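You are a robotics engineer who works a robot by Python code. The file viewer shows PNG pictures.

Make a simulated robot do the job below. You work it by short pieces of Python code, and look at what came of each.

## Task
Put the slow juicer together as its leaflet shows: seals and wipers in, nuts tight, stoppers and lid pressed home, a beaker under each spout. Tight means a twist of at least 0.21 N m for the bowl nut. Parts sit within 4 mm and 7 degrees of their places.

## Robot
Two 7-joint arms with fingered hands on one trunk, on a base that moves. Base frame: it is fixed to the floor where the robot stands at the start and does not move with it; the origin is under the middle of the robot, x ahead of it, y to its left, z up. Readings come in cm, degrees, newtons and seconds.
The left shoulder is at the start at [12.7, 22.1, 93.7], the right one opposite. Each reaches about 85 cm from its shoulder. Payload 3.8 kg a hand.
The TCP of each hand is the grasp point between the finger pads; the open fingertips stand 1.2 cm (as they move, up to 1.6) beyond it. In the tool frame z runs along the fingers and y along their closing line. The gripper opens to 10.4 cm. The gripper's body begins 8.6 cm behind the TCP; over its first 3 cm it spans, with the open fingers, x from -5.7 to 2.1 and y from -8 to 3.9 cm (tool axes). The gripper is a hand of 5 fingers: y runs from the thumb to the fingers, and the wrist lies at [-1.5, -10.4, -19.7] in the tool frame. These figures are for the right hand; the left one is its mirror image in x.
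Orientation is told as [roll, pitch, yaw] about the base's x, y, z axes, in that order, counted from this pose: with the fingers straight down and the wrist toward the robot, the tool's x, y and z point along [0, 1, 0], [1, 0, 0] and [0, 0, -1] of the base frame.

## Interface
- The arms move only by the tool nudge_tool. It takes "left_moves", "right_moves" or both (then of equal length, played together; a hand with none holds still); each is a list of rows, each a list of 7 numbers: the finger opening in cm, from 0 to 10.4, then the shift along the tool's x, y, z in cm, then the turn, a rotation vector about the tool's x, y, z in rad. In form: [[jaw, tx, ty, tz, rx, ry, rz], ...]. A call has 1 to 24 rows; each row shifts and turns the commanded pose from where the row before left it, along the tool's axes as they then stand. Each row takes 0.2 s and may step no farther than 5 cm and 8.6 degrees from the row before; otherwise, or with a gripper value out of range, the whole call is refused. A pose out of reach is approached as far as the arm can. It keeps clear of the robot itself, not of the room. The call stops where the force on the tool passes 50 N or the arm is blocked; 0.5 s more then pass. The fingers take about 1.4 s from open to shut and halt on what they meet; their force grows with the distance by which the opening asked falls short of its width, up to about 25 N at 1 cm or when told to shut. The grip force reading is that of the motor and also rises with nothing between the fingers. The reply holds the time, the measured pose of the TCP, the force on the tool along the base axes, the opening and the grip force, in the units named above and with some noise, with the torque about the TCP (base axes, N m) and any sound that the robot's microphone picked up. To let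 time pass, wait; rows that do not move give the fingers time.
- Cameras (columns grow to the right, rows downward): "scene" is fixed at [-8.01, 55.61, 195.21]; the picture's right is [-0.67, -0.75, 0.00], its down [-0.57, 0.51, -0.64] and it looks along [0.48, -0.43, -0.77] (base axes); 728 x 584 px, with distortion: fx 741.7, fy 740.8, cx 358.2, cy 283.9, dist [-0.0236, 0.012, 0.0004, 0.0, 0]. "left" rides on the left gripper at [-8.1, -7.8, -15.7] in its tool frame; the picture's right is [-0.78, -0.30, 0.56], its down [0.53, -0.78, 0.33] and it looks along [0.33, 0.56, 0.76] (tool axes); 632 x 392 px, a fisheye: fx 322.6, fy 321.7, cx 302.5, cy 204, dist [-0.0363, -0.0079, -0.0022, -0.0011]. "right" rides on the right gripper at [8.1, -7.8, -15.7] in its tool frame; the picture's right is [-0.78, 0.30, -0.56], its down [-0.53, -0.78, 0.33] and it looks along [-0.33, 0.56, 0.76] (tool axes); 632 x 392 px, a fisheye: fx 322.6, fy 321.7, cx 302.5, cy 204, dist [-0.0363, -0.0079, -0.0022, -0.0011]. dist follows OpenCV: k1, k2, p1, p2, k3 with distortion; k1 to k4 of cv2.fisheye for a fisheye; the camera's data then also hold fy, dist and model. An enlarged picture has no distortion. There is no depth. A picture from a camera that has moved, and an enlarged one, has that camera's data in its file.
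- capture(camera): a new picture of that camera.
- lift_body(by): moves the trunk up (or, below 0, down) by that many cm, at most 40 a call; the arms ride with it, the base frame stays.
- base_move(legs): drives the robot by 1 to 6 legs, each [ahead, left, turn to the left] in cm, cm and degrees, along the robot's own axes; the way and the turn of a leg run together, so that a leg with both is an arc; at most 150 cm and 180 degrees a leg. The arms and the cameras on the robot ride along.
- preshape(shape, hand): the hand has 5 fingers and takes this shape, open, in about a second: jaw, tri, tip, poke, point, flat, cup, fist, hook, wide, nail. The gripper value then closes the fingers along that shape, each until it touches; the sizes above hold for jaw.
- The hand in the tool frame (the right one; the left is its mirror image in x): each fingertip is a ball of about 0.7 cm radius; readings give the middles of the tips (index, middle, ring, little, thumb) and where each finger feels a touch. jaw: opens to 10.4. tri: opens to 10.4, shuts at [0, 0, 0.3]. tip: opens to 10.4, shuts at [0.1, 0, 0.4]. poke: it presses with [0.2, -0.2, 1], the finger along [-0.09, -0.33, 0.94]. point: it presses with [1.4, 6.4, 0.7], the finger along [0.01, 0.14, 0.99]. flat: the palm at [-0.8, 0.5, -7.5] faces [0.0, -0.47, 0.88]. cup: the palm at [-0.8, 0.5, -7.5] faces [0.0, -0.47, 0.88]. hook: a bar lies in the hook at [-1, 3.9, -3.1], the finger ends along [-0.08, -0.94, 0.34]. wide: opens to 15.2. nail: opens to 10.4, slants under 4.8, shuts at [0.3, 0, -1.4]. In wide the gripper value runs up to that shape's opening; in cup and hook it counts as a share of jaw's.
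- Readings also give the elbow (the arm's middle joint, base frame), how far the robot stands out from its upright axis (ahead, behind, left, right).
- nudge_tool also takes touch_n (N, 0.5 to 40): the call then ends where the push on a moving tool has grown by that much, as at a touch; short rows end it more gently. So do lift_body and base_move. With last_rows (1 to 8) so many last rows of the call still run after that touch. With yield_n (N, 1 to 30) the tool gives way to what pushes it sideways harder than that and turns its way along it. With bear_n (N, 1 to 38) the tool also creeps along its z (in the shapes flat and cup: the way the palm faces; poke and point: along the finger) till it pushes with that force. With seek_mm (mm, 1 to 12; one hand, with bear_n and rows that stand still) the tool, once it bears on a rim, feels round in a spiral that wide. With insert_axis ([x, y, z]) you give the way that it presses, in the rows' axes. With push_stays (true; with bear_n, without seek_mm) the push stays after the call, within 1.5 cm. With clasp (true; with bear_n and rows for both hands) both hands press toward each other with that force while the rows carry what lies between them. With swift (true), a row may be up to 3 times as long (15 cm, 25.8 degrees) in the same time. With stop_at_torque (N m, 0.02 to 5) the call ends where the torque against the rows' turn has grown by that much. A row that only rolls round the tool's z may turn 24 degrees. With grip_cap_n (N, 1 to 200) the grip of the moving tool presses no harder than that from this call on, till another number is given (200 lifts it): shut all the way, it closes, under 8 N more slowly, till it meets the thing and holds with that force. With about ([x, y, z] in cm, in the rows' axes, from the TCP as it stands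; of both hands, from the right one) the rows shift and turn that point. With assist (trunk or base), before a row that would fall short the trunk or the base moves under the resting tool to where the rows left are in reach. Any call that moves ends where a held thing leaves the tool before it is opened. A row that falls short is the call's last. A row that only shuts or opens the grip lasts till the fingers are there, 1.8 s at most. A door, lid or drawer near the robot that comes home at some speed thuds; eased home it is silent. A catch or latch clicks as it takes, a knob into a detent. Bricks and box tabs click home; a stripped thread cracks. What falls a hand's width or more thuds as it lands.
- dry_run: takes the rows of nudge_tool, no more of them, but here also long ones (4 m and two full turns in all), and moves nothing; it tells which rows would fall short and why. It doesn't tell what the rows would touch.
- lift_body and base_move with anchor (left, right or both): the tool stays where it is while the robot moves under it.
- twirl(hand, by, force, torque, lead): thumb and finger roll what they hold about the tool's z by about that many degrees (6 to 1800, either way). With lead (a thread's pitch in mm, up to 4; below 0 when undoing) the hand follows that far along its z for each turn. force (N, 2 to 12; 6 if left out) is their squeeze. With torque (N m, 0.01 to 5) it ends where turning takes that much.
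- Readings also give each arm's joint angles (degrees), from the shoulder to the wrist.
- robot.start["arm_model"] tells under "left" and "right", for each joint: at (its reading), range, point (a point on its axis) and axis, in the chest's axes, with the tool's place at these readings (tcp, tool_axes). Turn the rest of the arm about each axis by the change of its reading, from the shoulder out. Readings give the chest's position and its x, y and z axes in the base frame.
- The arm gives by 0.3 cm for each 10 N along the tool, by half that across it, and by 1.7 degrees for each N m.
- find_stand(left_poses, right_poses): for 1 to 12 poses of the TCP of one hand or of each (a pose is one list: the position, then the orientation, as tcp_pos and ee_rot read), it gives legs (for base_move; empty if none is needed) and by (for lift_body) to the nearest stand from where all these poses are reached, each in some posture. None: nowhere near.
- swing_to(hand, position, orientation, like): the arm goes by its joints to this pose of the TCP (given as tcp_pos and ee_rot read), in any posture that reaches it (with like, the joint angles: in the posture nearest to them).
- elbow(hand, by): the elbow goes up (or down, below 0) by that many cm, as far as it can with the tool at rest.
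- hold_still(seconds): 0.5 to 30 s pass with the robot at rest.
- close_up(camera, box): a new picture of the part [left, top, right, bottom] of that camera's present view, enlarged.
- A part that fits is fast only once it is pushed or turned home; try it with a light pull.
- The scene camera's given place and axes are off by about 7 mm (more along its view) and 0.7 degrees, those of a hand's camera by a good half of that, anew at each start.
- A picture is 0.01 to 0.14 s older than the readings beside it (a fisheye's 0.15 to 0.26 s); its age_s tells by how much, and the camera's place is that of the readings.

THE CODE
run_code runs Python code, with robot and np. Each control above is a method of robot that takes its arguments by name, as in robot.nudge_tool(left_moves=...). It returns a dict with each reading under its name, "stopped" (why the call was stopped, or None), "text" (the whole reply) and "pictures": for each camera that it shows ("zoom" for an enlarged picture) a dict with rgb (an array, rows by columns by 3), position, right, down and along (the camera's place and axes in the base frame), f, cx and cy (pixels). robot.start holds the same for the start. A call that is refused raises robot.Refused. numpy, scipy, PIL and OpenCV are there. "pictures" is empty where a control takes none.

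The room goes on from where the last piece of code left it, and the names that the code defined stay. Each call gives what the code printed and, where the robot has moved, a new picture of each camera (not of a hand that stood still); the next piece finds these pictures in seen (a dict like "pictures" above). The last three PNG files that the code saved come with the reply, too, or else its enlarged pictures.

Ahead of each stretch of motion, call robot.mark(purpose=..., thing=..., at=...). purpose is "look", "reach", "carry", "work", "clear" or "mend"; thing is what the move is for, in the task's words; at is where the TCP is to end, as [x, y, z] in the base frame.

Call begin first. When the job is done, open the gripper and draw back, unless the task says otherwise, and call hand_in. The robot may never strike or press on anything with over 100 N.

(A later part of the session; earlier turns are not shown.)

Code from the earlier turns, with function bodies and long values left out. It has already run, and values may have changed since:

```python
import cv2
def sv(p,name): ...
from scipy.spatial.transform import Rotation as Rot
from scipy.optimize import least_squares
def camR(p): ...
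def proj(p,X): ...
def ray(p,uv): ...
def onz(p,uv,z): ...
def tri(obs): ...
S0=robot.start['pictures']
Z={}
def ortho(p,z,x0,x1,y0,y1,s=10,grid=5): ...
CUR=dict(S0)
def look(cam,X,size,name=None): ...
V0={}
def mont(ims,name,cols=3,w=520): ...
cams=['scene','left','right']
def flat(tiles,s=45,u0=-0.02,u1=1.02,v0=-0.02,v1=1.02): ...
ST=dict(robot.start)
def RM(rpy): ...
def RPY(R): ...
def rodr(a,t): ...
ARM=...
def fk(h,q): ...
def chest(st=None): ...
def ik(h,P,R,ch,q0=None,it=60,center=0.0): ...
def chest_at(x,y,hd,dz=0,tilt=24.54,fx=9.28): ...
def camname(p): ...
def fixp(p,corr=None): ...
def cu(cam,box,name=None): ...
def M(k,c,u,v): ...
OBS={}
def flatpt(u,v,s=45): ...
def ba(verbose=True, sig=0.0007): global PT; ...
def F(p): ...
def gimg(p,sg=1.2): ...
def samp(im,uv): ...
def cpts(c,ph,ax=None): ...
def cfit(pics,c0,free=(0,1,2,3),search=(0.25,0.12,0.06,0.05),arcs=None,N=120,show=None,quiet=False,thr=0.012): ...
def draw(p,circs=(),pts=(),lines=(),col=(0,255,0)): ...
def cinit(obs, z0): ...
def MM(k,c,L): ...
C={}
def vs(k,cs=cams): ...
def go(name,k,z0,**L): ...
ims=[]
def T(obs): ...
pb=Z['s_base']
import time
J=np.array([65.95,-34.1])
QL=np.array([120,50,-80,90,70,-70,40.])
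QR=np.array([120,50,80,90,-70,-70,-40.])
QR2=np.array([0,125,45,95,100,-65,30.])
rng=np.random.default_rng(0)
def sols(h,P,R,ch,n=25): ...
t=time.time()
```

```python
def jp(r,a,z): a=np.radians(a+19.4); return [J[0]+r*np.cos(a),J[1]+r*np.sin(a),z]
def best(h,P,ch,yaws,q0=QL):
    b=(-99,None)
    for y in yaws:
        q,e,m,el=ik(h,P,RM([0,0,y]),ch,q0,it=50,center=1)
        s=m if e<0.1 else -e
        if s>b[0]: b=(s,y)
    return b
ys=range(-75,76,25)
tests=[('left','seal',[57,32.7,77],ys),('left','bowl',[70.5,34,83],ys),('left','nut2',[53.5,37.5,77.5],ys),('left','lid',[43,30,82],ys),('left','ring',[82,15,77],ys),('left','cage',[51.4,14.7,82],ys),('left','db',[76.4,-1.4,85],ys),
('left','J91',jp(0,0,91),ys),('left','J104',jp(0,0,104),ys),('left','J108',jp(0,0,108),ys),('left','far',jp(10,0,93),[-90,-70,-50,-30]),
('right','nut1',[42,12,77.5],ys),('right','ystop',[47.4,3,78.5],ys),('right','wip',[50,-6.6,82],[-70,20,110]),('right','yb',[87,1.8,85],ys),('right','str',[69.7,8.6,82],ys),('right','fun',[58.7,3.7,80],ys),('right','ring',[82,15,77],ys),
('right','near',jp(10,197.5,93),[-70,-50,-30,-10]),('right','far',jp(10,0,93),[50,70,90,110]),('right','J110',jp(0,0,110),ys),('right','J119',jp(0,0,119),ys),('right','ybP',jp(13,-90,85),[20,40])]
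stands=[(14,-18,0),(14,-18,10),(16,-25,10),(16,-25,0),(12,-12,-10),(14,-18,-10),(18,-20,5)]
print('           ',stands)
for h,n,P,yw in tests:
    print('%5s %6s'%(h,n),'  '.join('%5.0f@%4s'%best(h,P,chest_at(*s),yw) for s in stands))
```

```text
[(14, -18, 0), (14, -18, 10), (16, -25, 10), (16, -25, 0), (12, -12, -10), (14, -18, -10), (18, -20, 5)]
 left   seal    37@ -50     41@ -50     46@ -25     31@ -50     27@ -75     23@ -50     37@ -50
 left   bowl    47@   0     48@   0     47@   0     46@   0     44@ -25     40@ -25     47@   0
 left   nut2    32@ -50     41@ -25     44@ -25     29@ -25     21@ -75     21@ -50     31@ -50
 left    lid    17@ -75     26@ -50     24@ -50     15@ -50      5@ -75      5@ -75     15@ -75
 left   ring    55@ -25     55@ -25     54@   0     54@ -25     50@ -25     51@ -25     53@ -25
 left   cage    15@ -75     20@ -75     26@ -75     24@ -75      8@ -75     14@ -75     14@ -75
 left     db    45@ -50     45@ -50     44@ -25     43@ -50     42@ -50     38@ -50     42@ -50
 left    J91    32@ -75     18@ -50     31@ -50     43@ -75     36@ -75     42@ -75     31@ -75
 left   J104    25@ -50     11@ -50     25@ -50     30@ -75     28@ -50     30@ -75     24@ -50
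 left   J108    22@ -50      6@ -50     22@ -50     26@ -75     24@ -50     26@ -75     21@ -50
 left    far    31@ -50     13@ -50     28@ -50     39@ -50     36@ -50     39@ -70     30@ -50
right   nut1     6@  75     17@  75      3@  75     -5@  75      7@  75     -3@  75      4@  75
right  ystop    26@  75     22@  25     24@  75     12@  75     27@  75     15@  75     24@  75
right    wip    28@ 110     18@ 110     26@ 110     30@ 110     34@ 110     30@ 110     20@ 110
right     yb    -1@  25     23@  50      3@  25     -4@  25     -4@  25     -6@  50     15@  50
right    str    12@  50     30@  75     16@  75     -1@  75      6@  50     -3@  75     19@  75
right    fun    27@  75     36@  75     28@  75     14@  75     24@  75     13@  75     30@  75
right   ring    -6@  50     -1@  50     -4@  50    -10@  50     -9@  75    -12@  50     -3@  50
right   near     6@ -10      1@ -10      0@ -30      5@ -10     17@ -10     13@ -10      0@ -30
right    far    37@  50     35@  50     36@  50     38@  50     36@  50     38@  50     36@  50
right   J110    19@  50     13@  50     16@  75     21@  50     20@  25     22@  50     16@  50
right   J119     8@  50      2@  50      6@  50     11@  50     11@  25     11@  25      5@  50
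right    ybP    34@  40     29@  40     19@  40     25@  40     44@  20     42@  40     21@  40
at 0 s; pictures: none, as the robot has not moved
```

```python
tests2=[t for t in tests if t[1] in ('lid','ring','J108','far','nut1','yb','fun','J110','J119','wip','J91')]+[('right','near-53',jp(10,197.5,93),[-53]),('right','near-30',jp(10,197.5,93),[-30]),('right','near-30hi',jp(10,197.5,100),[-30]),('left','near',jp(10,197.5,93),[-53]),('left','far-70',jp(10,0,93),[-70]),('right','far109',jp(10,0,93),[109]),('left','nut1',[42,12,77.5],ys),('left','yb',[87,1.8,85],ys)]
stands=[(13,-15,0,0,24.5,9.3),(13,-15,0,10,24.5,9.3),(13,-15,0,8,12,4.5),(13,-15,0,15,0,0),(11,-13,-5,0,24.5,9.3),(11,-13,-5,10,24.5,9.3)]
print('           ',stands)
for h,n,P,yw in tests2:
    print('%5s %9s'%(h,n),'  '.join('%5.0f@%4s'%best(h,P,chest_at(*s),yw) for s in stands))
for z in [110,115,120,125,130,135]:
    r=robot.find_stand(right_poses=[[55,-25,z,0,0,0]]); print(z,r['legs'],r['by'])
for x in [80,85,88,91,94]:
    r=robot.find_stand(right_poses=[[x-10,-22,120,0,0,0]]); print(x-10,r['legs'],r['by'])
```

```text
[(13, -15, 0, 0, 24.5, 9.3), (13, -15, 0, 10, 24.5, 9.3), (13, -15, 0, 8, 12, 4.5), (13, -15, 0, 15, 0, 0), (11, -13, -5, 0, 24.5, 9.3), (11, -13, -5, 10, 24.5, 9.3)]
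 left       lid    19@ -75     19@ -75     27@ -75     38@ -75     15@ -75     13@ -75
 left      ring    55@ -25     59@ -25     59@ -25     48@   0     56@ -25     58@ -25
 left       J91    26@ -50     29@ -75     27@ -50     24@ -50     29@ -50     33@ -75
 left      J108    15@ -50     23@ -50     19@ -50     20@ -50     17@ -50     26@ -50
 left       far    24@ -50     29@ -50     23@ -50     16@ -30     27@ -50     32@ -50
right      nut1    12@  75     12@  75     15@  75     15@  75     12@  75     12@  75
right       wip    25@ 110     24@ 110     32@ 110     44@ 110     32@ 110     30@ 110
right        yb    -0@  25      3@  25     -6@ -25     -8@  50     -4@   0     -3@   0
right       fun    33@  75     34@  75     32@  75     28@  75     29@  75     29@  75
right      ring    -4@  50     -4@  50     -7@  50    -10@  25     -7@  50     -8@  50
right       far    36@  50     45@  50     47@  50     57@  50     36@  50     47@  50
right      J110    17@  50     26@  50     27@  50     38@  25     19@  25     27@  50
right      J119     6@  50     19@  50     20@  25     29@  25      9@  25     20@  25
right   near-53     0@ -53      3@ -53      8@ -53     15@ -53      2@ -53      8@ -53
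right   near-30     4@ -30     -1@ -30      8@ -30     13@ -30     10@ -30      6@ -30
right near-30hi     0@ -30      5@ -30     11@ -30     16@ -30      4@ -30     12@ -30
 left      near    17@ -53     18@ -53     18@ -53     17@ -53     19@ -53     22@ -53
 left    far-70    22@ -70     27@ -70     19@ -70     -0@ -70     25@ -70     30@ -70
right    far109    11@ 109     20@ 109     15@ 109     -1@ 109      5@ 109     16@ 109
 left      nut1    -2@ -75     -2@ -75      1@ -75     13@ -75     -3@ -75     -2@ -75
 left        yb    47@ -25     57@ -25     55@ -25     40@   0     46@ -25     57@ -25
110 [] 0.0
115 [] 10.0
120 [] 10.0
125 [] 20.0
130 [] 30.0
135 [[7.5, 0.0, 0.0]] 20.0
70 [[15.0, -7.5, 0.0]] 10.0
75 [[15.0, -7.5, 0.0]] 30.0
78 [[15.0, -7.5, 0.0], [0.0, 0.0, 15.0]] 20.0
81 [[15.0, -7.5, 0.0], [0.0, 0.0, 15.0]] 30.0
84 [[15.0, -7.5, 0.0], [0.0, 0.0, 30.0]] 20.0
at 0 s; pictures: scene
```

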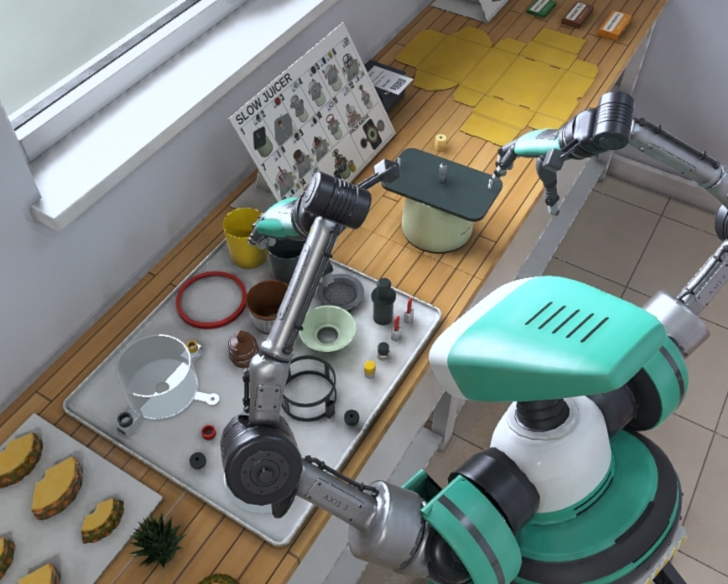

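```python
a=cu('scene',[380,300,728,584]); 
def uvw(u,v,z): return [u*0.961-v*0.276,u*0.276+v*0.961,z]
lines=[[uvw(39.8,-70,0),uvw(39.8,30,0)],[uvw(45,-70,0),uvw(45,30,0)],[uvw(39.8,-70,75.7),uvw(39.8,30,75.7)]]
sv(draw(a,circs=[[0,0,5,30],[0,0,28,30]],lines=lines),'a.png')
sv(cv2.resize(draw(S0['right'],circs=[[0,0,5,30],[0,0,28,30]],lines=lines),None,fx=2,fy=2),'b.png')
sv(cv2.resize(draw(S0['left'],circs=[[0,0,5,30],[0,0,28,30]],lines=lines),None,fx=2,fy=2),'c.png')
```

```text
at 0 s; pictures: a.png, b.png, c.png
```

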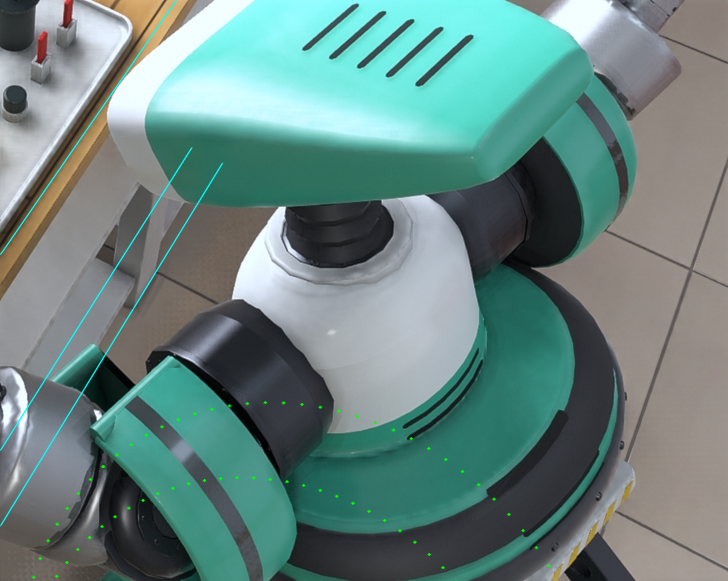

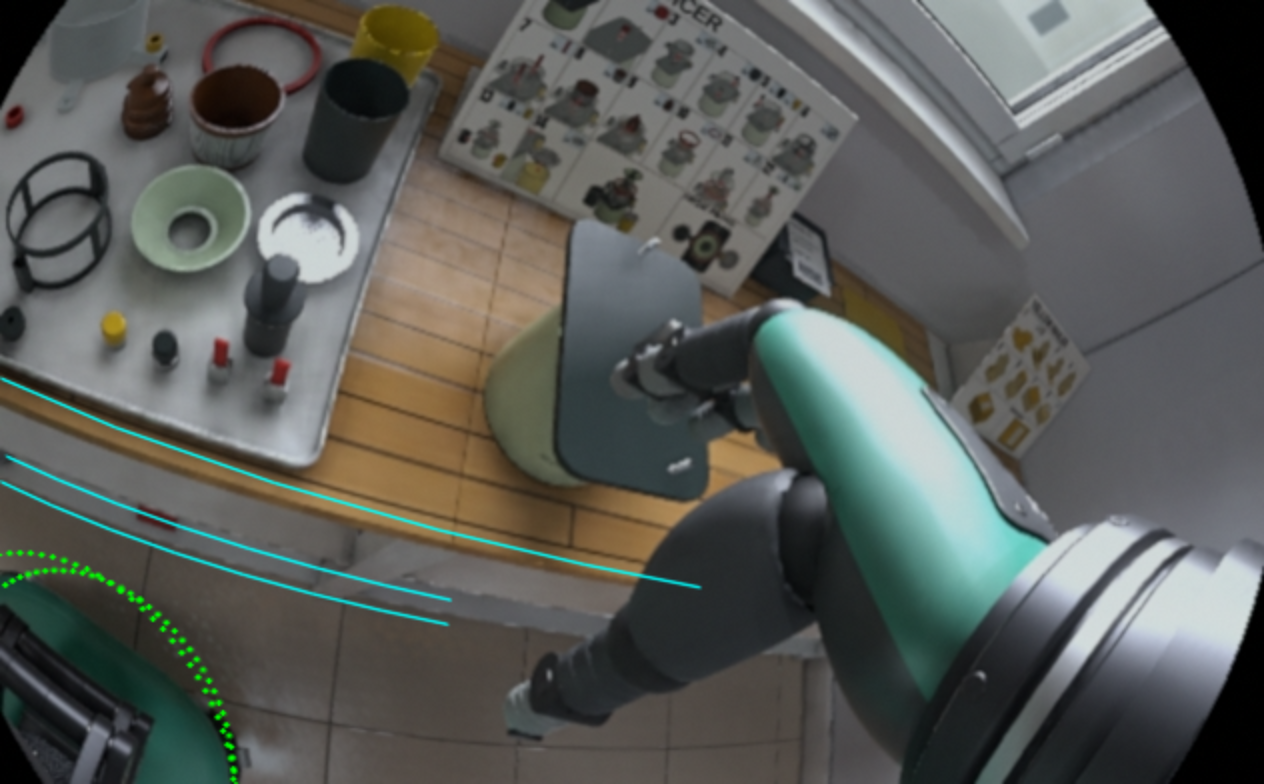

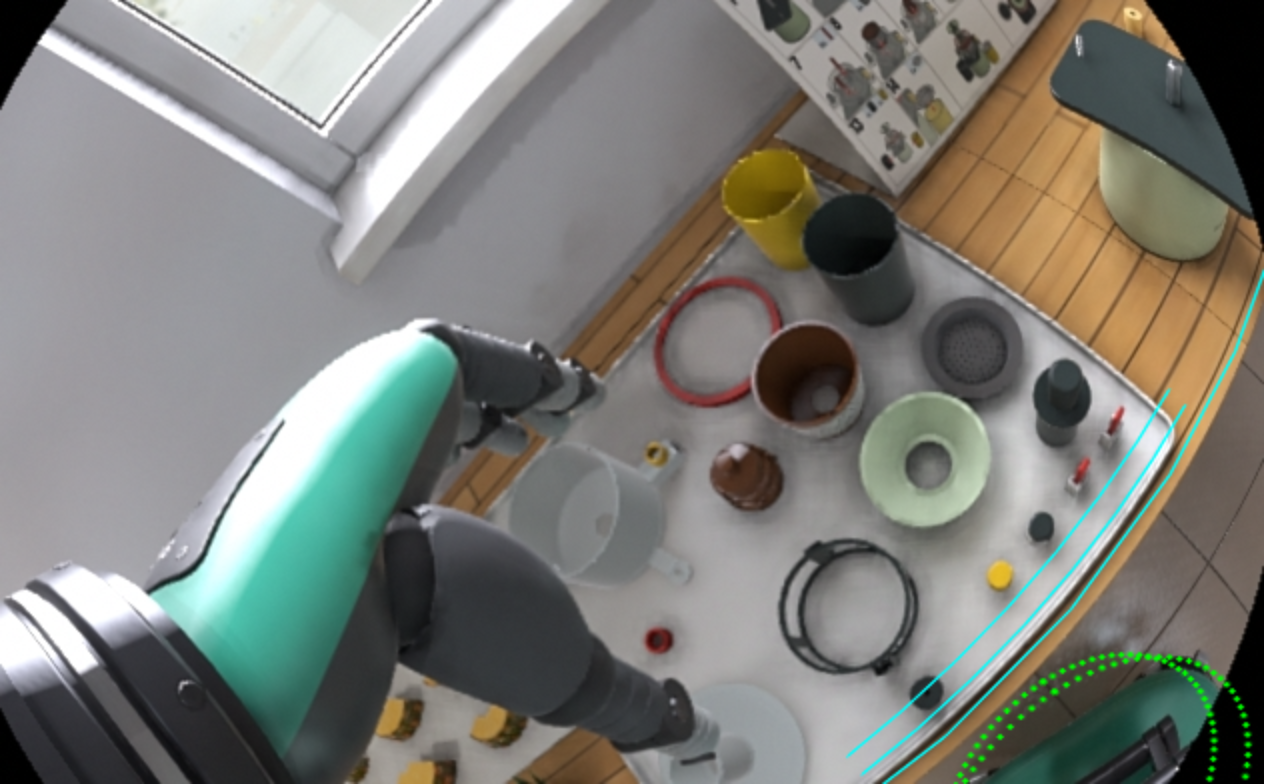

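```python
def upd(r,show=True):
    global ST
    for k,v in r.items():
        if k not in ('pictures',): ST[k]=v
    for c,p in r.get('pictures',{}).items():
        if c in cams: p['cam']=c; CUR[c]=p
    if show:
        print('t',r.get('t'),'stopped:',r['stopped'])
    return r
def snap(*cs):
    for c in cs or cams:
        r=robot.capture(camera=c); p=r['pictures'][c]; p['cam']=c; CUR[c]=p
    return [CUR[c] for c in (cs or cams)]
robot.mark(purpose='reach',thing='shaft seal',at=[64,-1,124])
r=upd(robot.lift_body(by=10)); print(r['text'])
r=upd(robot.base_move(legs=[[13.2,-15,0]])); print(r['text'])
```

```text
t 1.8 stopped: None
t: 1.8
left_tcp_pos: [51.34, 13.98, 124.49]
left_ee_rot: [-0.1, 0.2, 0.1]
left_wrist_force: [-0.5, 0.3, 0.3]
left_ft_torque: [0.0, 0.05, 0.02]
left_opening: 10.35
left_finger_force: 0.1
left_shape: jaw
left_fingertips: [[-0.55, 5.67, 0.25], [1.11, 5.89, 0.43], [2.79, 5.94, -0.07], [4.35, 5.69, -1.88], [0.0, -5.94, 0.15]]
left_joint angles: [132.3, 31.0, -58.8, 81.8, 77.8, -115.0, 46.1]
left_elbow: [30.24, 34.83, 119.89]
right_tcp_pos: [41.32, -25.45, 119.77]
right_ee_rot: [-0.2, 0.3, 0.0]
right_wrist_force: [0.7, 0.5, -0.1]
right_ft_torque: [0.01, 0.0, -0.01]
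right_opening: 10.36
right_finger_force: 0.0
right_shape: jaw
right_fingertips: [[0.61, 5.77, 0.3], [-1.16, 5.86, 0.42], [-2.84, 5.86, -0.03], [-4.28, 5.66, -1.83], [0.04, -5.94, 0.2]]
right_joint angles: [23.4, 126.3, 36.8, 109.1, 121.2, -83.4, 37.0]
right_elbow: [7.43, -44.55, 125.13]
trunk travel left (down, up): [-15.0, 30.6]
robot x, y, heading: [-0.16, -0.05, -0.1]
stands out: [59.0, 31.6, 42.9, 52.6]
chest position: [4.26, 0.03, 107.01]
chest axes: [[0.9694, 0.0, -0.2455], [0.0, 1.0, 0.0001], [0.2455, -0.0001, 0.9694]]
t 3.7 stopped: None
t: 3.7
left_tcp_pos: [64.41, -1.11, 124.62]
left_ee_rot: [-0.1, 0.0, 0.0]
left_wrist_force: [-0.4, 0.2, -0.1]
left_ft_torque: [-0.04, -0.03, 0.02]
left_opening: 10.35
left_finger_force: 0.1
left_shape: jaw
left_fingertips: [[-0.55, 5.67, 0.25], [1.11, 5.89, 0.43], [2.79, 5.94, -0.07], [4.35, 5.69, -1.88], [0.0, -5.94, 0.15]]
left_joint angles: [132.4, 31.0, -58.8, 81.8, 77.8, -115.0, 46.1]
left_elbow: [43.76, 19.69, 120.19]
right_tcp_pos: [54.32, -40.44, 120.1]
right_ee_rot: [-0.1, 0.2, -0.1]
right_wrist_force: [0.1, -0.3, 0.0]
right_ft_torque: [-0.03, 0.0, 0.03]
right_opening: 10.36
right_finger_force: 0.1
right_shape: jaw
right_fingertips: [[0.61, 5.77, 0.3], [-1.16, 5.86, 0.42], [-2.84, 5.86, -0.03], [-4.28, 5.66, -1.83], [0.04, -5.94, 0.2]]
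right_joint angles: [23.4, 126.3, 36.8, 109.0, 121.3, -83.4, 37.0]
right_elbow: [20.67, -59.51, 124.72]
trunk travel left (down, up): [-14.9, 30.7]
robot x, y, heading: [13.42, -15.25, 0.1]
stands out: [58.6, 39.0, 43.1, 52.5]
chest position: [17.38, -14.95, 107.08]
chest axes: [[0.9701, -0.0016, -0.2428], [0.0013, 1.0, -0.0011], [0.2428, 0.0008, 0.9701]]
at 4 s; pictures: scene, right, left
```

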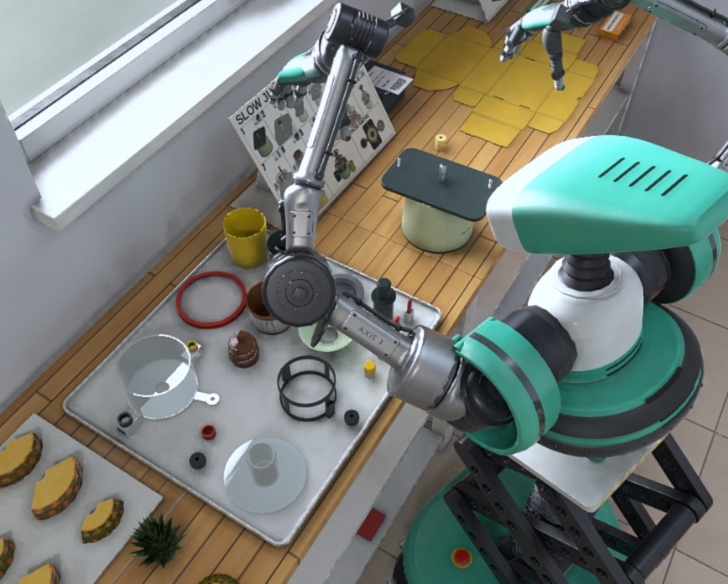

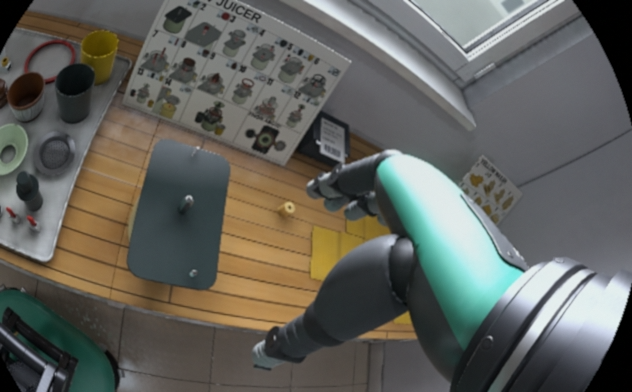

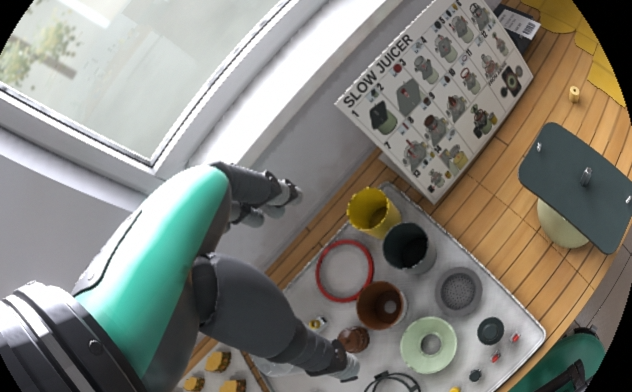

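```python
def lookf(cam,X,size,name=None):
    p=CUR[cam]; uv=proj(F(p),X)[0]; H,W=p['rgb'].shape[:2]
    if not(5<uv[0]<W-5 and 5<uv[1]<H-5): return None
    d=np.linalg.norm(np.array(X)-p['position']); h=max(size/d*p['f']/2,8)
    return cu(cam,np.round([max(uv[0]-h,0),max(uv[1]-h,0),min(uv[0]+h,W),min(uv[1]+h,H)]),name)
def cscore(p,c,rngs=0.5,step=0.04,arcs=None):
    q=F(p); G=gimg(p); a=arcs or [(0,360)]; ph=np.radians(np.concatenate([np.arange(a0,a1,5) for a0,a1 in a]))
    uv=proj(q,cpts(c,ph)); t=proj(q,cpts(c,ph+1e-3))-uv; n=np.stack([t[:,1],-t[:,0]],1); n/=np.linalg.norm(n,axis=1)[:,None]
    ds=np.arange(-rngs,rngs+1e-6,step); D=np.array([(a,b,0) for a in ds for b in ds])
    U=proj(q,(cpts(c,ph)[None]+D[:,None]).reshape(-1,3)).reshape(len(D),len(ph),2)
    g=np.linalg.norm(samp(G,U+n*1.5)-samp(G,U-n*1.5),axis=2); s=np.sqrt(np.minimum(g,0.6)).mean(1)
    c2=np.array(c,float); c2[:2]+=D[np.argmax(s)][:2]; return c2,s.max()
def cobs(p,c,rngs=0.5,arcs=None,quiet=True):
    c2,s=cscore(p,np.array(c,float),rngs,arcs=arcs); return cfit([p],c2,free=(0,1),search=(0.06,0.04),arcs=[arcs],quiet=quiet),s
V1={}
for k,(X,s) in {'lid':([44,29,80],18),'cage':([51.4,14.7,79],16),'strainer':([69.7,8.6,80],14),'auger':([66.4,18,80],11),'funnel':([58.7,3.7,79],14),'sieve':([65.4,-5.4,77],12),'ybeak':([87,1.8,84],14),'dbeak':([76.4,-1.4,84],14),'ring':([81.9,15,77],17),'pusher':([55.4,-8,84],12),
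                'base':([66,-34,90],27),'shaft':([66,-34,92.5],8),'far':([75.3,-30.8,91],6),'near':([58.1,-40,91],6),'spacer':([84.3,-53.9,79],7),'wip1':([50.3,-6.8,80],10),'wip2':([51.7,-11.5,80],10),'dstop':([48.9,-1.9,79],7),'ystop':([47.4,2.9,79],7)}.items():
    for c in cams: V1[k,c]=lookf(c,X,s)
mont([V1[k,c] for k in ['shaft','far'] for c in cams],'a.png')
mont([V1[k,c] for k in ['near','spacer'] for c in cams],'b.png')
mont([V1['lid','scene'],V1['cage','scene'],V1['base','right'],V1['wip1','left'],V1['wip1','right'],V1['auger','scene']],'c.png')
```

```text
at 4 s; pictures: a.png, b.png, c.png
```

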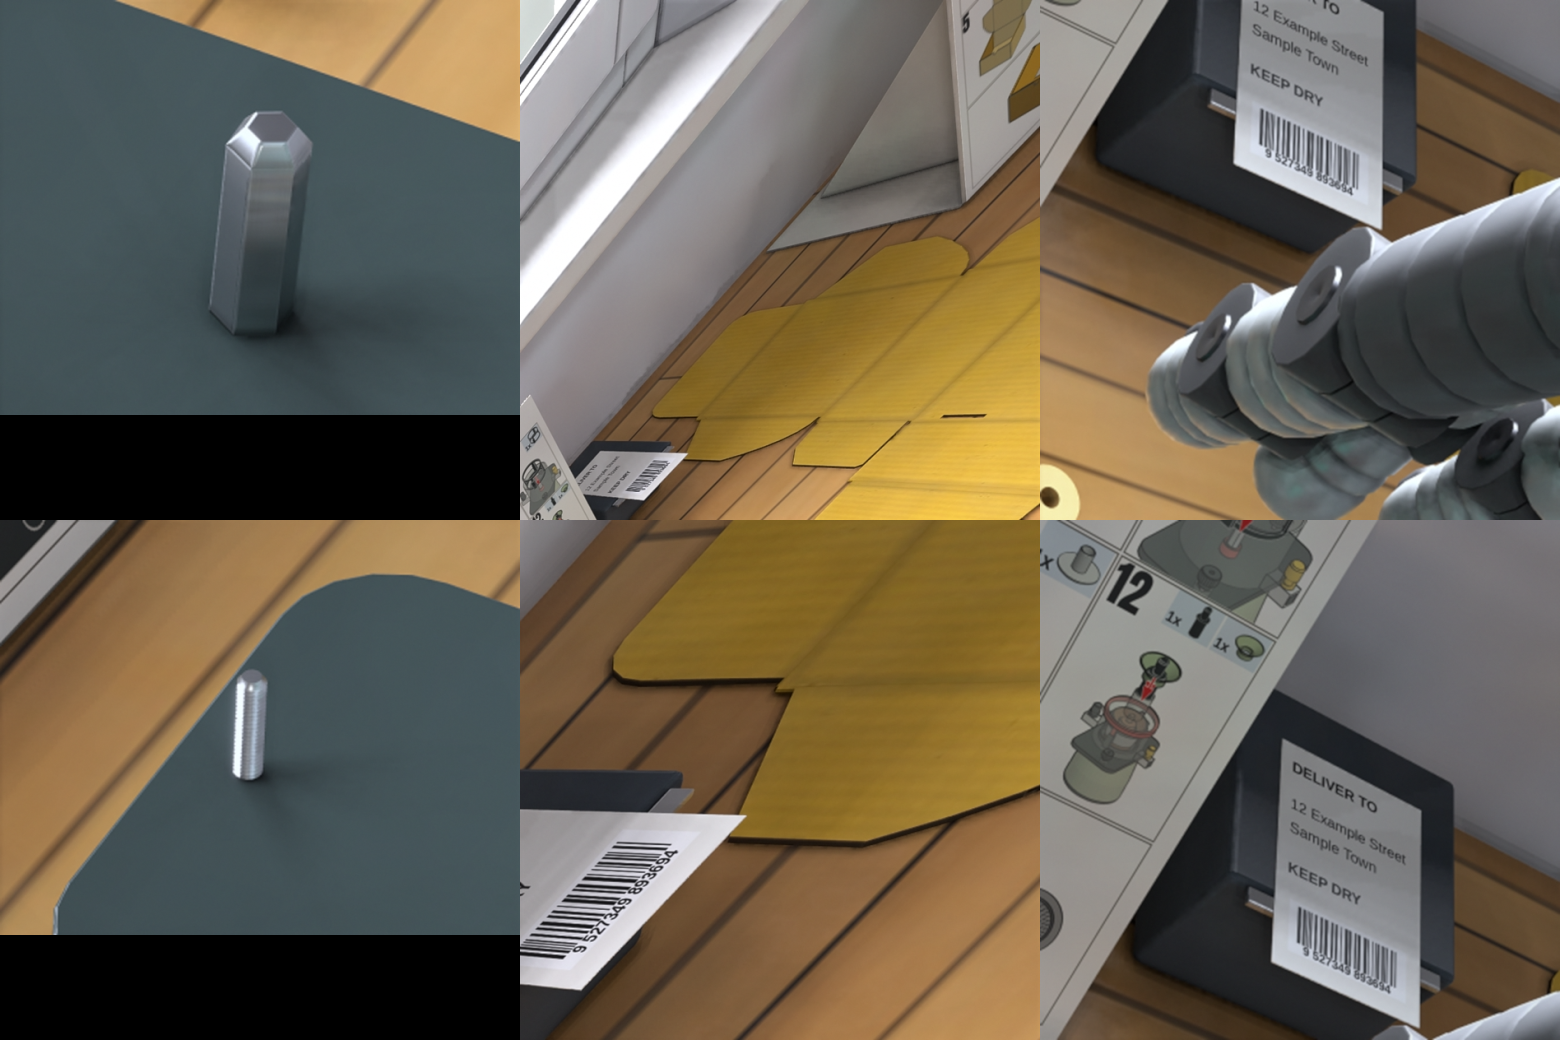

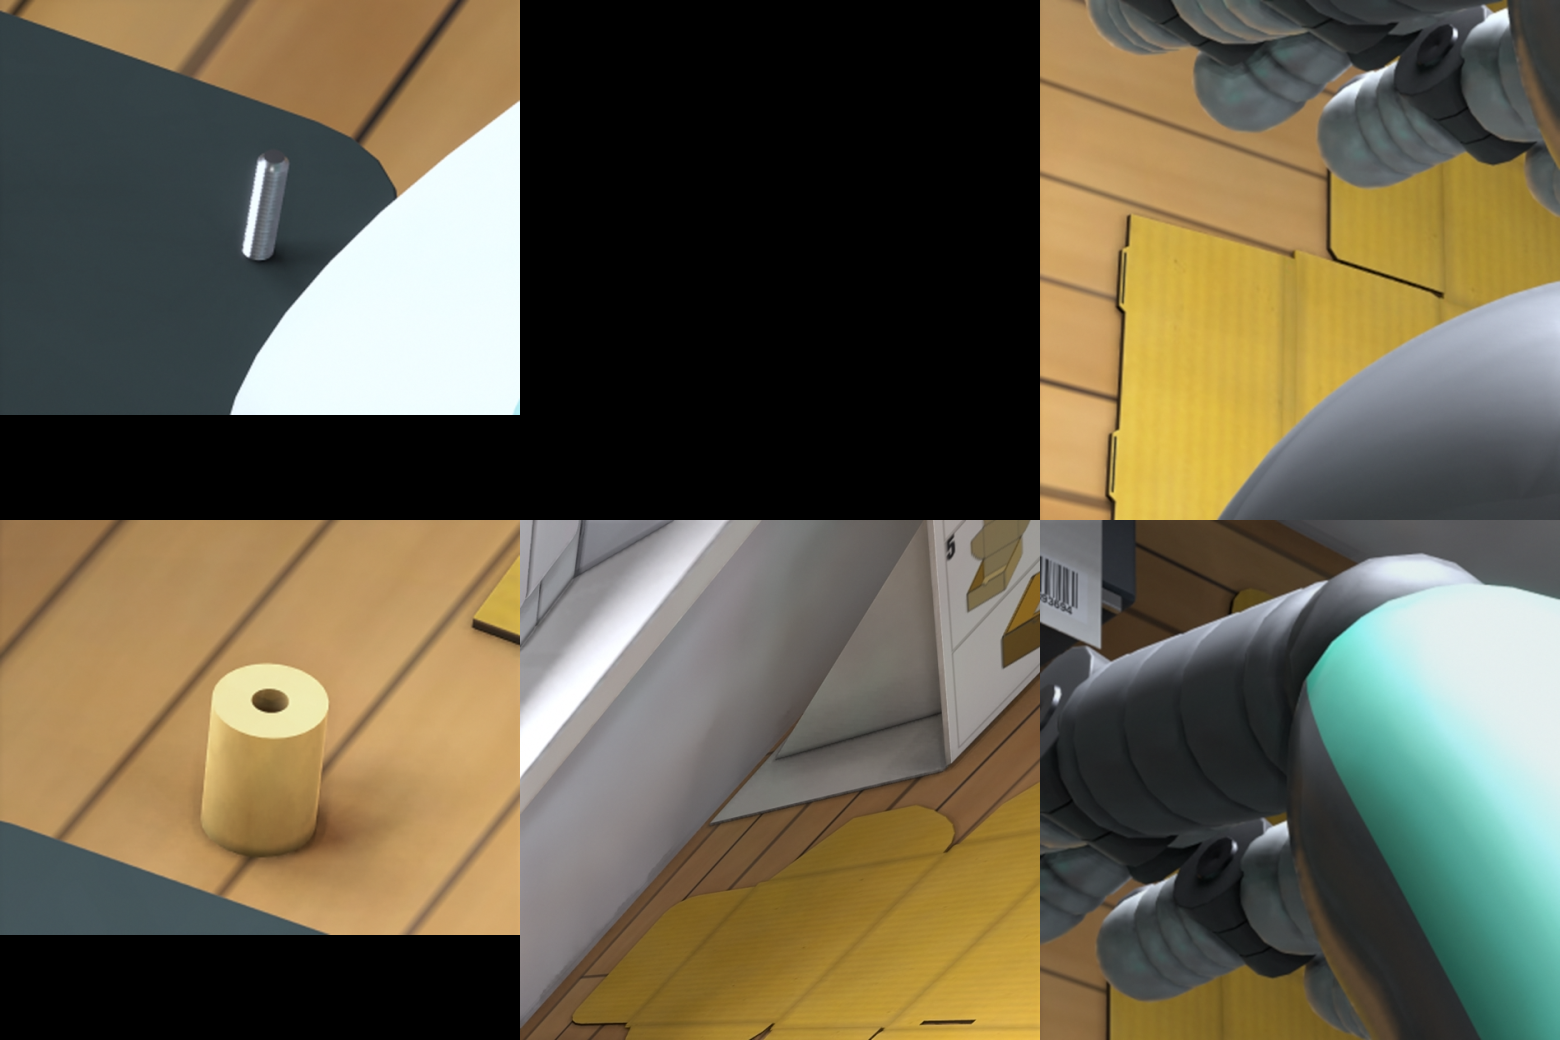

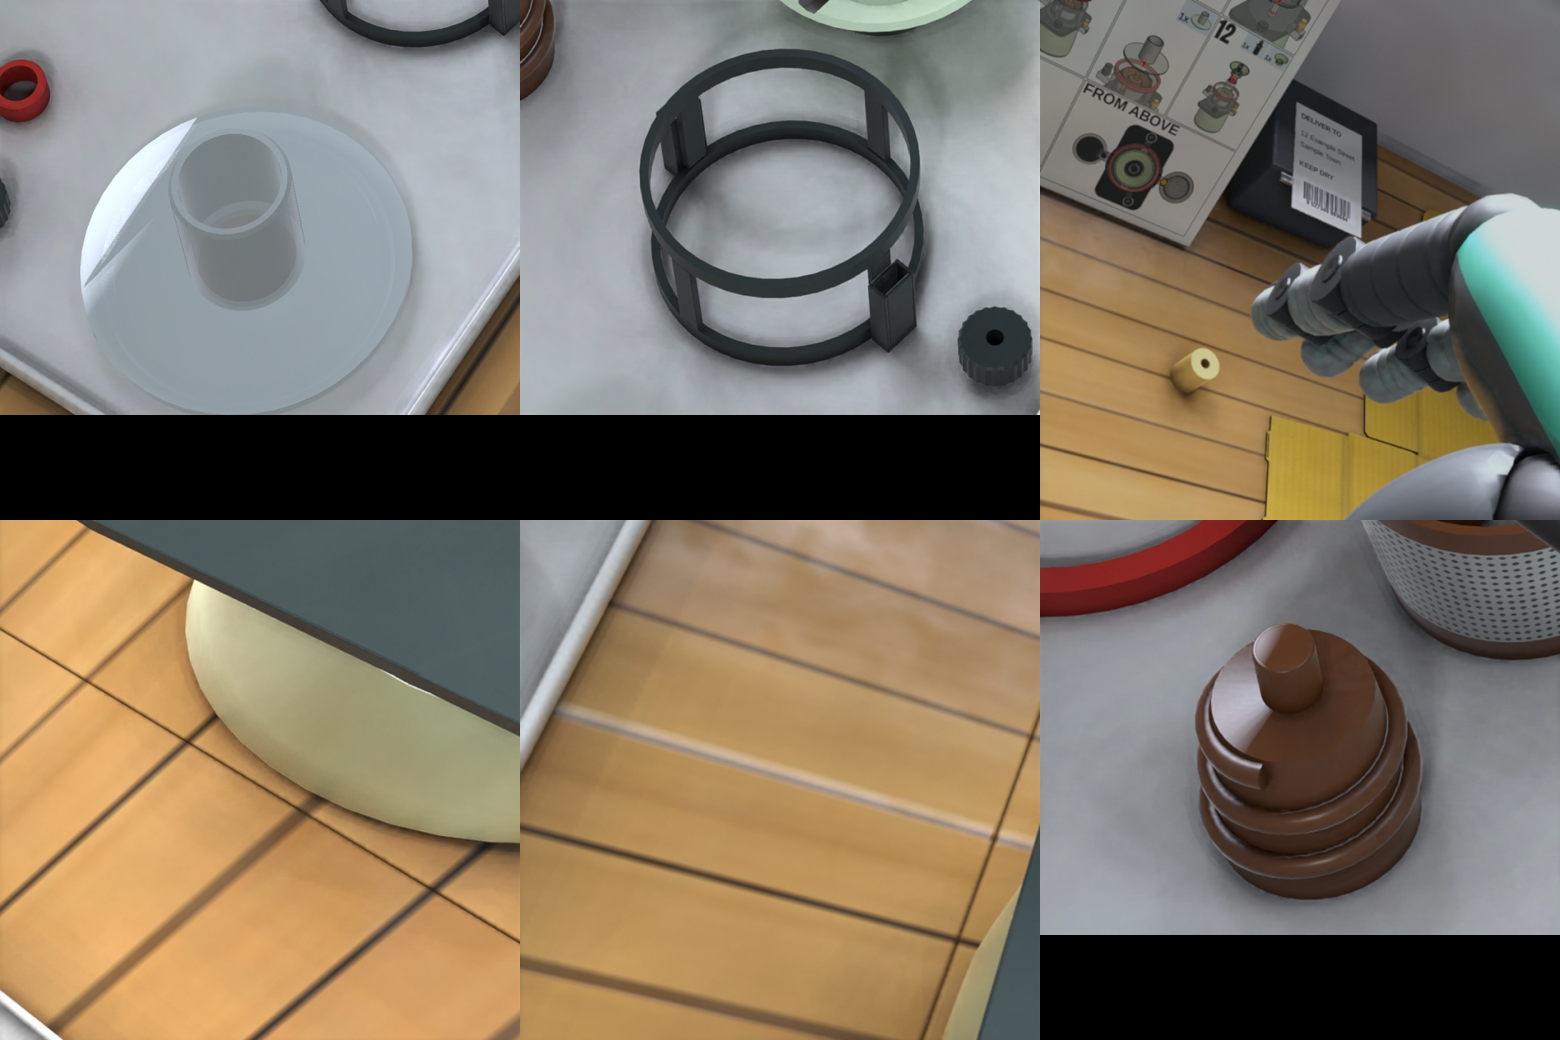

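```python
snap()
for k,(X,s) in {'lid':([44,29,80],18),'cage':([51.4,14.7,79],16),'strainer':([69.7,8.6,80],14),'auger':([66.4,18,80],11),'funnel':([58.7,3.7,79],14),'sieve':([65.4,-5.4,77],12),'ybeak':([87,1.8,84],14),'dbeak':([76.4,-1.4,84],14),'ring':([81.9,15,77],17),'pusher':([55.4,-8,84],12),
                'base':([66,-34,90],27),'shaft':([66,-34,92.5],8),'far':([75.3,-30.8,91],6),'near':([58.1,-40,91],6),'spacer':([84.3,-53.9,79],7),'wip1':([50.3,-6.8,80],10),'wip2':([51.7,-11.5,80],10),'dstop':([48.9,-1.9,79],7),'ystop':([47.4,2.9,79],7)}.items():
    for c in ['left','right']: V1[k,c]=lookf(c,X,s)
mont([V1[k,c] for k in ['shaft','far','near'] for c in ['left','right']],'a.png')
mont([V1['spacer','left'],V1['spacer','right'],V1['base','right'],V1['wip1','left'],V1['wip1','right'],V1['cage','left']],'b.png')
for i in range(3):
    p=robot.capture(camera='right')['pictures']['right']; print(p['position'],np.round(p['along'],4),p['age_s'])
print(V1['far','right']['position'],V1['near','right']['position'])
```

```text
[ 46.6  -32.12 135.64] [ 0.55 -0.34 -0.76] 0.218
[ 46.6  -32.12 135.64] [ 0.55 -0.34 -0.76] 0.218
[ 46.6  -32.12 135.64] [ 0.55 -0.34 -0.76] 0.218
[ 46.6  -32.12 135.64] [ 46.6  -32.12 135.64]
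at 4 s; pictures: a.png, b.png
```

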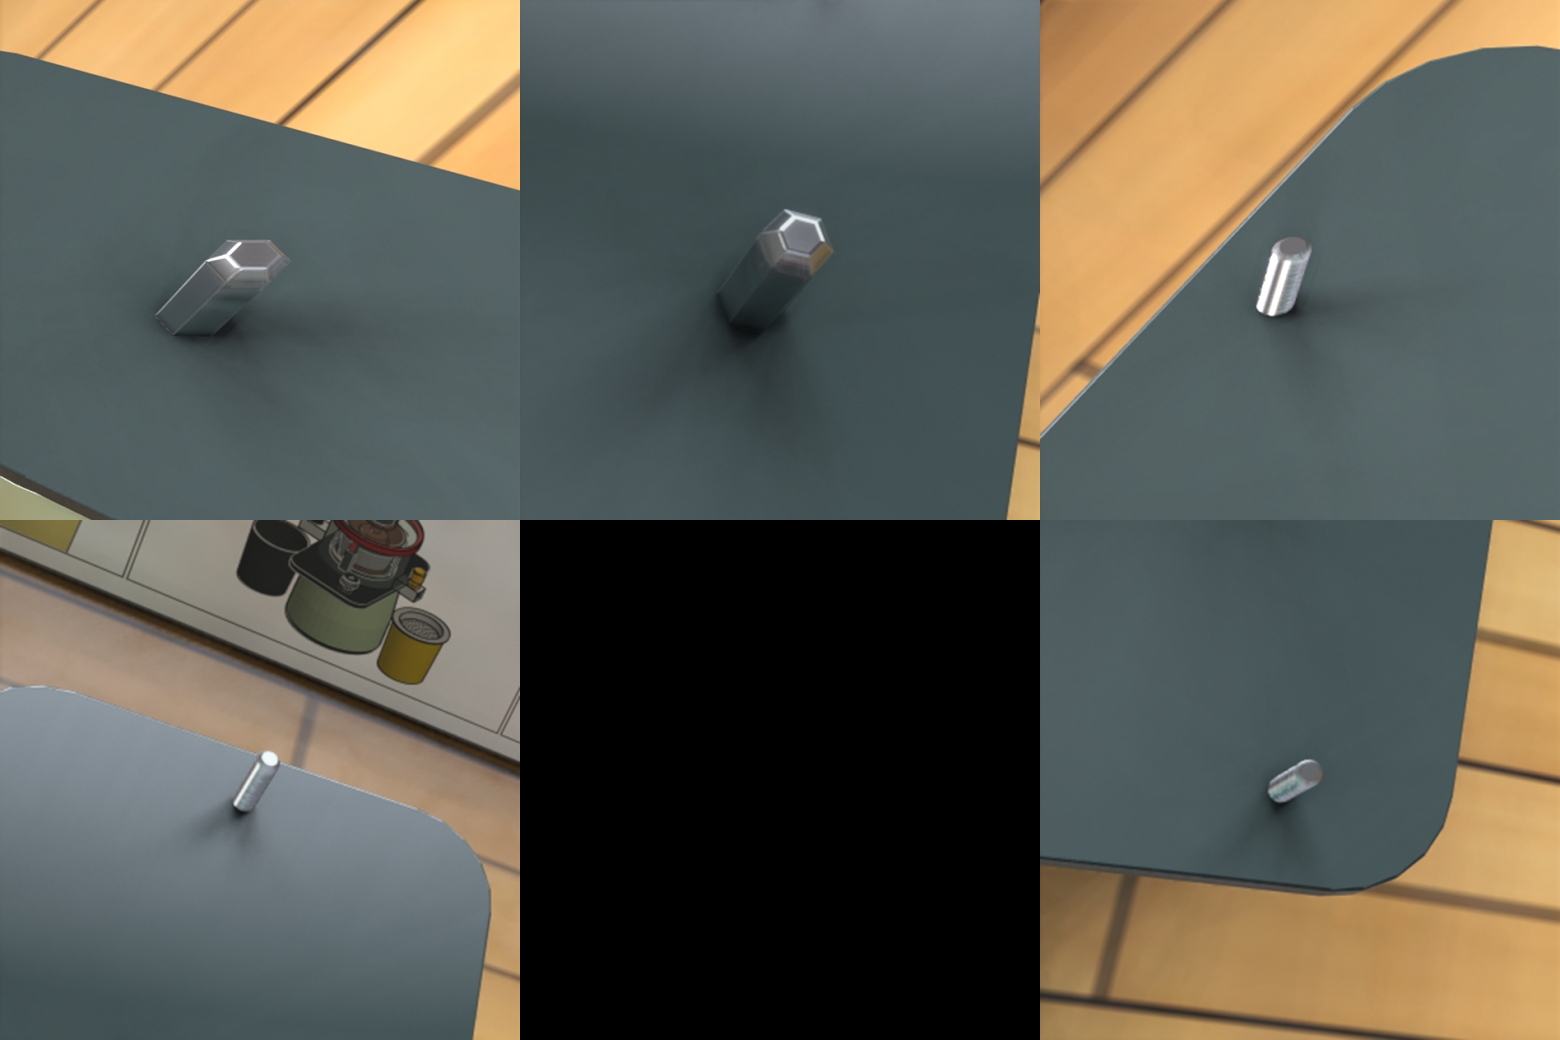

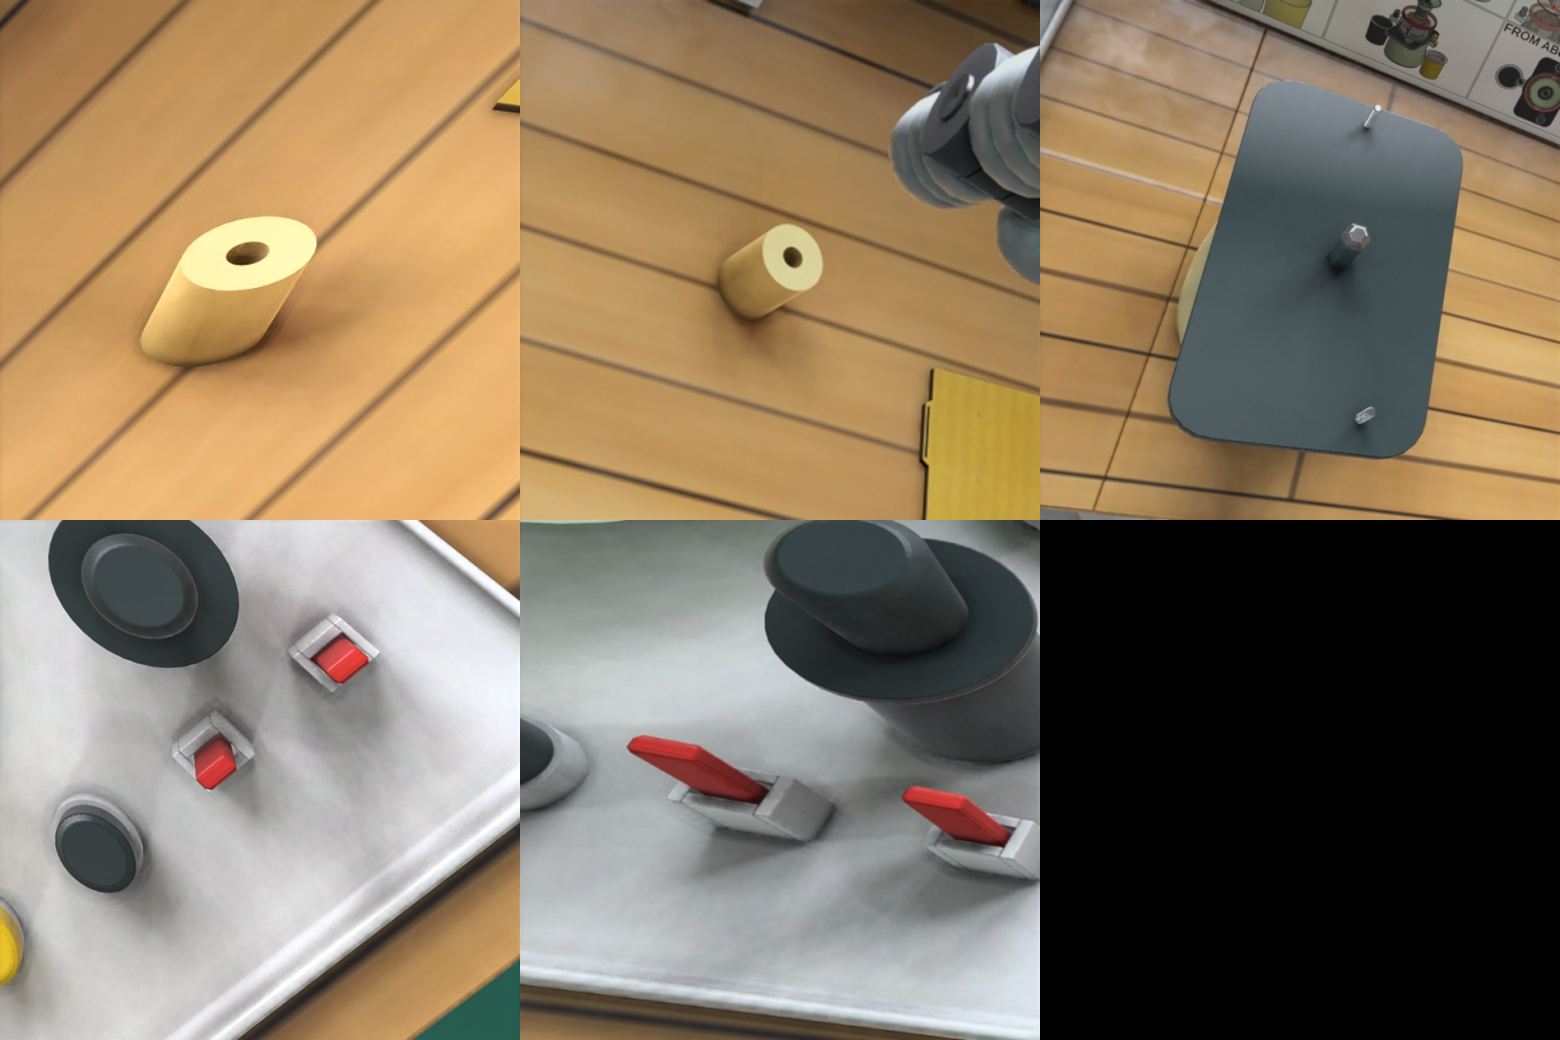

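```python
def Mv(p,u,v,w=520):
    s=max(p['rgb'].shape[:2])/w; u=u%w; v=v%w; return (p,((u+.5)*s-.5,(v+.5)*s-.5))
OBS['shaft']=[Mv(V1['shaft','scene'],270,127),Mv(V1['shaft','left'],255,254),Mv(V1['shaft','right'],802,234)]
OBS['farstud']=[Mv(V1['far','scene'],252,678),Mv(V1['far','left'],1293,246),Mv(V1['far','right'],269,759),(Z['r_base'],(386,94))]
OBS['nearstud']=[Mv(V1['near','scene'],274,157),Mv(V1['near','right'],1311,772),(Z['r_base'],(449,519))]
OBS['spacer']=[Mv(V1['spacer','scene'],270,700),Mv(V1['spacer','left'],247,253),Mv(V1['spacer','right'],793,257),(Z['l_base'],(423,335))]
OBS['wip1']+=[Mv(V1['wip1','left'],218,776),Mv(V1['wip1','right'],664,743)]
OBS['wip2']+=[Mv(V1['wip1','left'],352,669),Mv(V1['wip1','right'],936,794)]
OBS['pusher']+=[Mv(V1['wip1','left'],139,584),Mv(V1['wip1','right'],841,558)]
OBS['dstop']+=[Mv(V1['wip1','left'],93,854)]
def addc(name,p,c,rngs=0.5,arcs=None,minscore=0.25):
    if p is None: return
    c2,s=cobs(p,c,rngs,arcs); uv=proj(F(p),c2[:3])[0]
    print(name,p['cam'],'d',c2[:2]-c[:2],'s %.2f'%s)
    if s>minscore: OBS.setdefault('c_'+name,[]).append((p,uv))
for n,k in [('fun_hole','funnel'),('sieve_o','sieve'),('str_o','strainer'),('yb_o','ybeak'),('db_o','dbeak'),('ring_o','ring')]:
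    for V in (V0,V1):
        for c in cams:
            if V is V0 and c=='scene' and k!='funnel' and k!='sieve': continue
            if V is V1 and c=='scene' and k in('funnel','sieve','dbeak'): continue
            addc(n,V[k,c],C[n])
ba()
def mount(h):
    p=CUR[h]; R=RM(ST[h+'_ee_rot']); return R.T@(p['position']-np.array(ST[h+'_tcp_pos'])), R.T@camR(p).T
print(mount('left'),mount('right'))
for h in ['left','right']:
    p=S0[h]; R=RM(robot.start[h+'_ee_rot']); print(R.T@(p['position']-np.array(robot.start[h+'_tcp_pos'])))
r=robot.capture(camera='right'); print(r.keys(), r['text'])
```

```text
fun_hole scene d [-0.02 -0.02] s 0.72
fun_hole left d [-0.    0.02] s 0.75
fun_hole right d [ 0.01 -0.  ] s 0.71
fun_hole left d [-0.3   0.18] s 0.77
fun_hole right d [-0.17 -0.01] s 0.70
sieve_o scene d [-0.01 -0.01] s 0.46
sieve_o left d [0.03 0.02] s 0.51
sieve_o right d [-0. -0.] s 0.69
sieve_o left d [-0.29  0.19] s 0.40
sieve_o right d [-0.19  0.  ] s 0.56
str_o left d [-0.    0.01] s 0.53
str_o right d [ 0. -0.] s 0.61
str_o scene d [-0.02  0.  ] s 0.37
str_o left d [-0.32  0.22] s 0.69
str_o right d [-0.25 -0.04] s 0.62
yb_o left d [ 0.03 -0.02] s 0.63
yb_o right d [-0.01 -0.  ] s 0.63
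yb_o scene d [-0.04 -0.03] s 0.61
yb_o left d [-0.3   0.22] s 0.64
yb_o right d [-0.27  0.09] s 0.62
db_o left d [-0.    0.01] s 0.54
db_o right d [-0.01 -0.01] s 0.59
db_o left d [-0.35  0.23] s 0.56
db_o right d [-0.25  0.07] s 0.61
ring_o left d [ 0.   -0.01] s 0.59
ring_o right d [0.02 0.  ] s 0.58
ring_o scene d [-0.03  0.01] s 0.63
ring_o left d [-0.23  0.19] s 0.65
ring_o right d [-0.23 -0.05] s 0.53
scene [ 0.05  0.16 -0.01] [-0.01  0.28  1.52] +- [0.13 0.15 0.08] [0.28 0.28 0.32]
left [ 0.27 -0.25  0.17] [ 0.12 -0.05  0.08] +- [0.11 0.18 0.08] [0.19 0.17 0.24]
right [-0.06 -0.23 -0.05] [ 0.03 -0.11 -0.74] +- [0.17 0.11 0.07] [0.16 0.17 0.27]
nut1 [42.11 11.96 79.02] [0.06 0.11 0.09]
ystop [47.26  2.92 80.2 ] [0.04 0.05 0.03]
dstop [48.7  -1.79 80.28] [0.05 0.06 0.03 0.04]
seal [56.89 32.28 78.12] [0.03 0.04 0.05]
ear [61.97 27.86 77.69] [0.03 0.07 0.07]
ysock [72.64 24.71 80.4 ] [0.08 0.07 0.  ]
auger [66.02 17.79 84.24] [0.01 0.04 0.04]
pusher [55.14 -7.81 88.24] [0.04 0.03 0.02 0.03 0.04]
funnelhole [58.28  3.64 78.8 ] [0.02 0.03 0.03]
wip1 [50.08 -6.53 83.7 ] [0.02 0.01 0.02 0.09 0.11]
wip2 [ 51.48 -11.25  83.67] [0.02 0.02 0.05 0.1  0.12]
farstud [ 74.88 -30.46  92.92] [0.03 0.03 0.04 0.03]
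nearstud [ 57.64 -39.52  92.97] [0.05 0.01 0.04]
shaft [ 65.5  -33.57  95.28] [0.05 0.07 0.05]
spacer [ 84.1  -53.95  80.05] [0.08 0.1  0.02 0.11]
TR [109.14 -45.13 102.89] [0.03 0.04 0.02]
leaf0 [ 96.43 -41.21  83.47] [0.01 0.01]
leaf1 [ 93.88 -42.84  78.55] [0.02 0.02]
leaf2 [ 95.76 -44.22  80.94] [0. 0.]
leaf3 [103.44 -31.19  99.69] [0. 0.]
leaf4 [107.66 -44.91 100.11] [0.01 0.01]
leaf5 [92.46 -7.86 92.51] [0. 0.]
leaf6 [ 90.03 -15.5   85.07] [0.05 0.04]
leaf7 [ 99.78 -18.42  99.64] [0. 0.]
c_fun_hole [58.39  3.65 78.7 ] [0.02 0.02 0.03 0.01 0.02]
c_sieve_o [65.04 -5.38 78.42] [0.04 0.04 0.01 0.02 0.04]
c_str_o [69.32  8.5  83.67] [0.01 0.02 0.01 0.04 0.05]
c_yb_o [86.32  1.73 86.83] [0.01 0.04 0.02 0.06 0.02]
c_db_o [75.9  -1.36 86.87] [0.01 0.04 0.06 0.04]
c_ring_o [81.43 14.75 77.9 ] [0.01 0.02 0.03 0.06 0.05]
median miss 0.03180653258951702
(array([ -8.11,  -7.89, -15.76]), array([[-0.78,  0.54,  0.33],
       [-0.3 , -0.78,  0.56],
       [ 0.56,  0.33,  0.76]])) (array([  8.28,  -7.79, -15.53]), array([[-0.78, -0.54, -0.33],
       [ 0.3 , -0.78,  0.56],
       [-0.56,  0.33,  0.76]]))
[ -8.23  -7.57 -15.71]
[  8.22  -7.83 -15.71]
dict_keys(['stopped', 'text', 'taken', 'pictures']) taken
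at 4 s; pictures: none, as the robot has not moved
```

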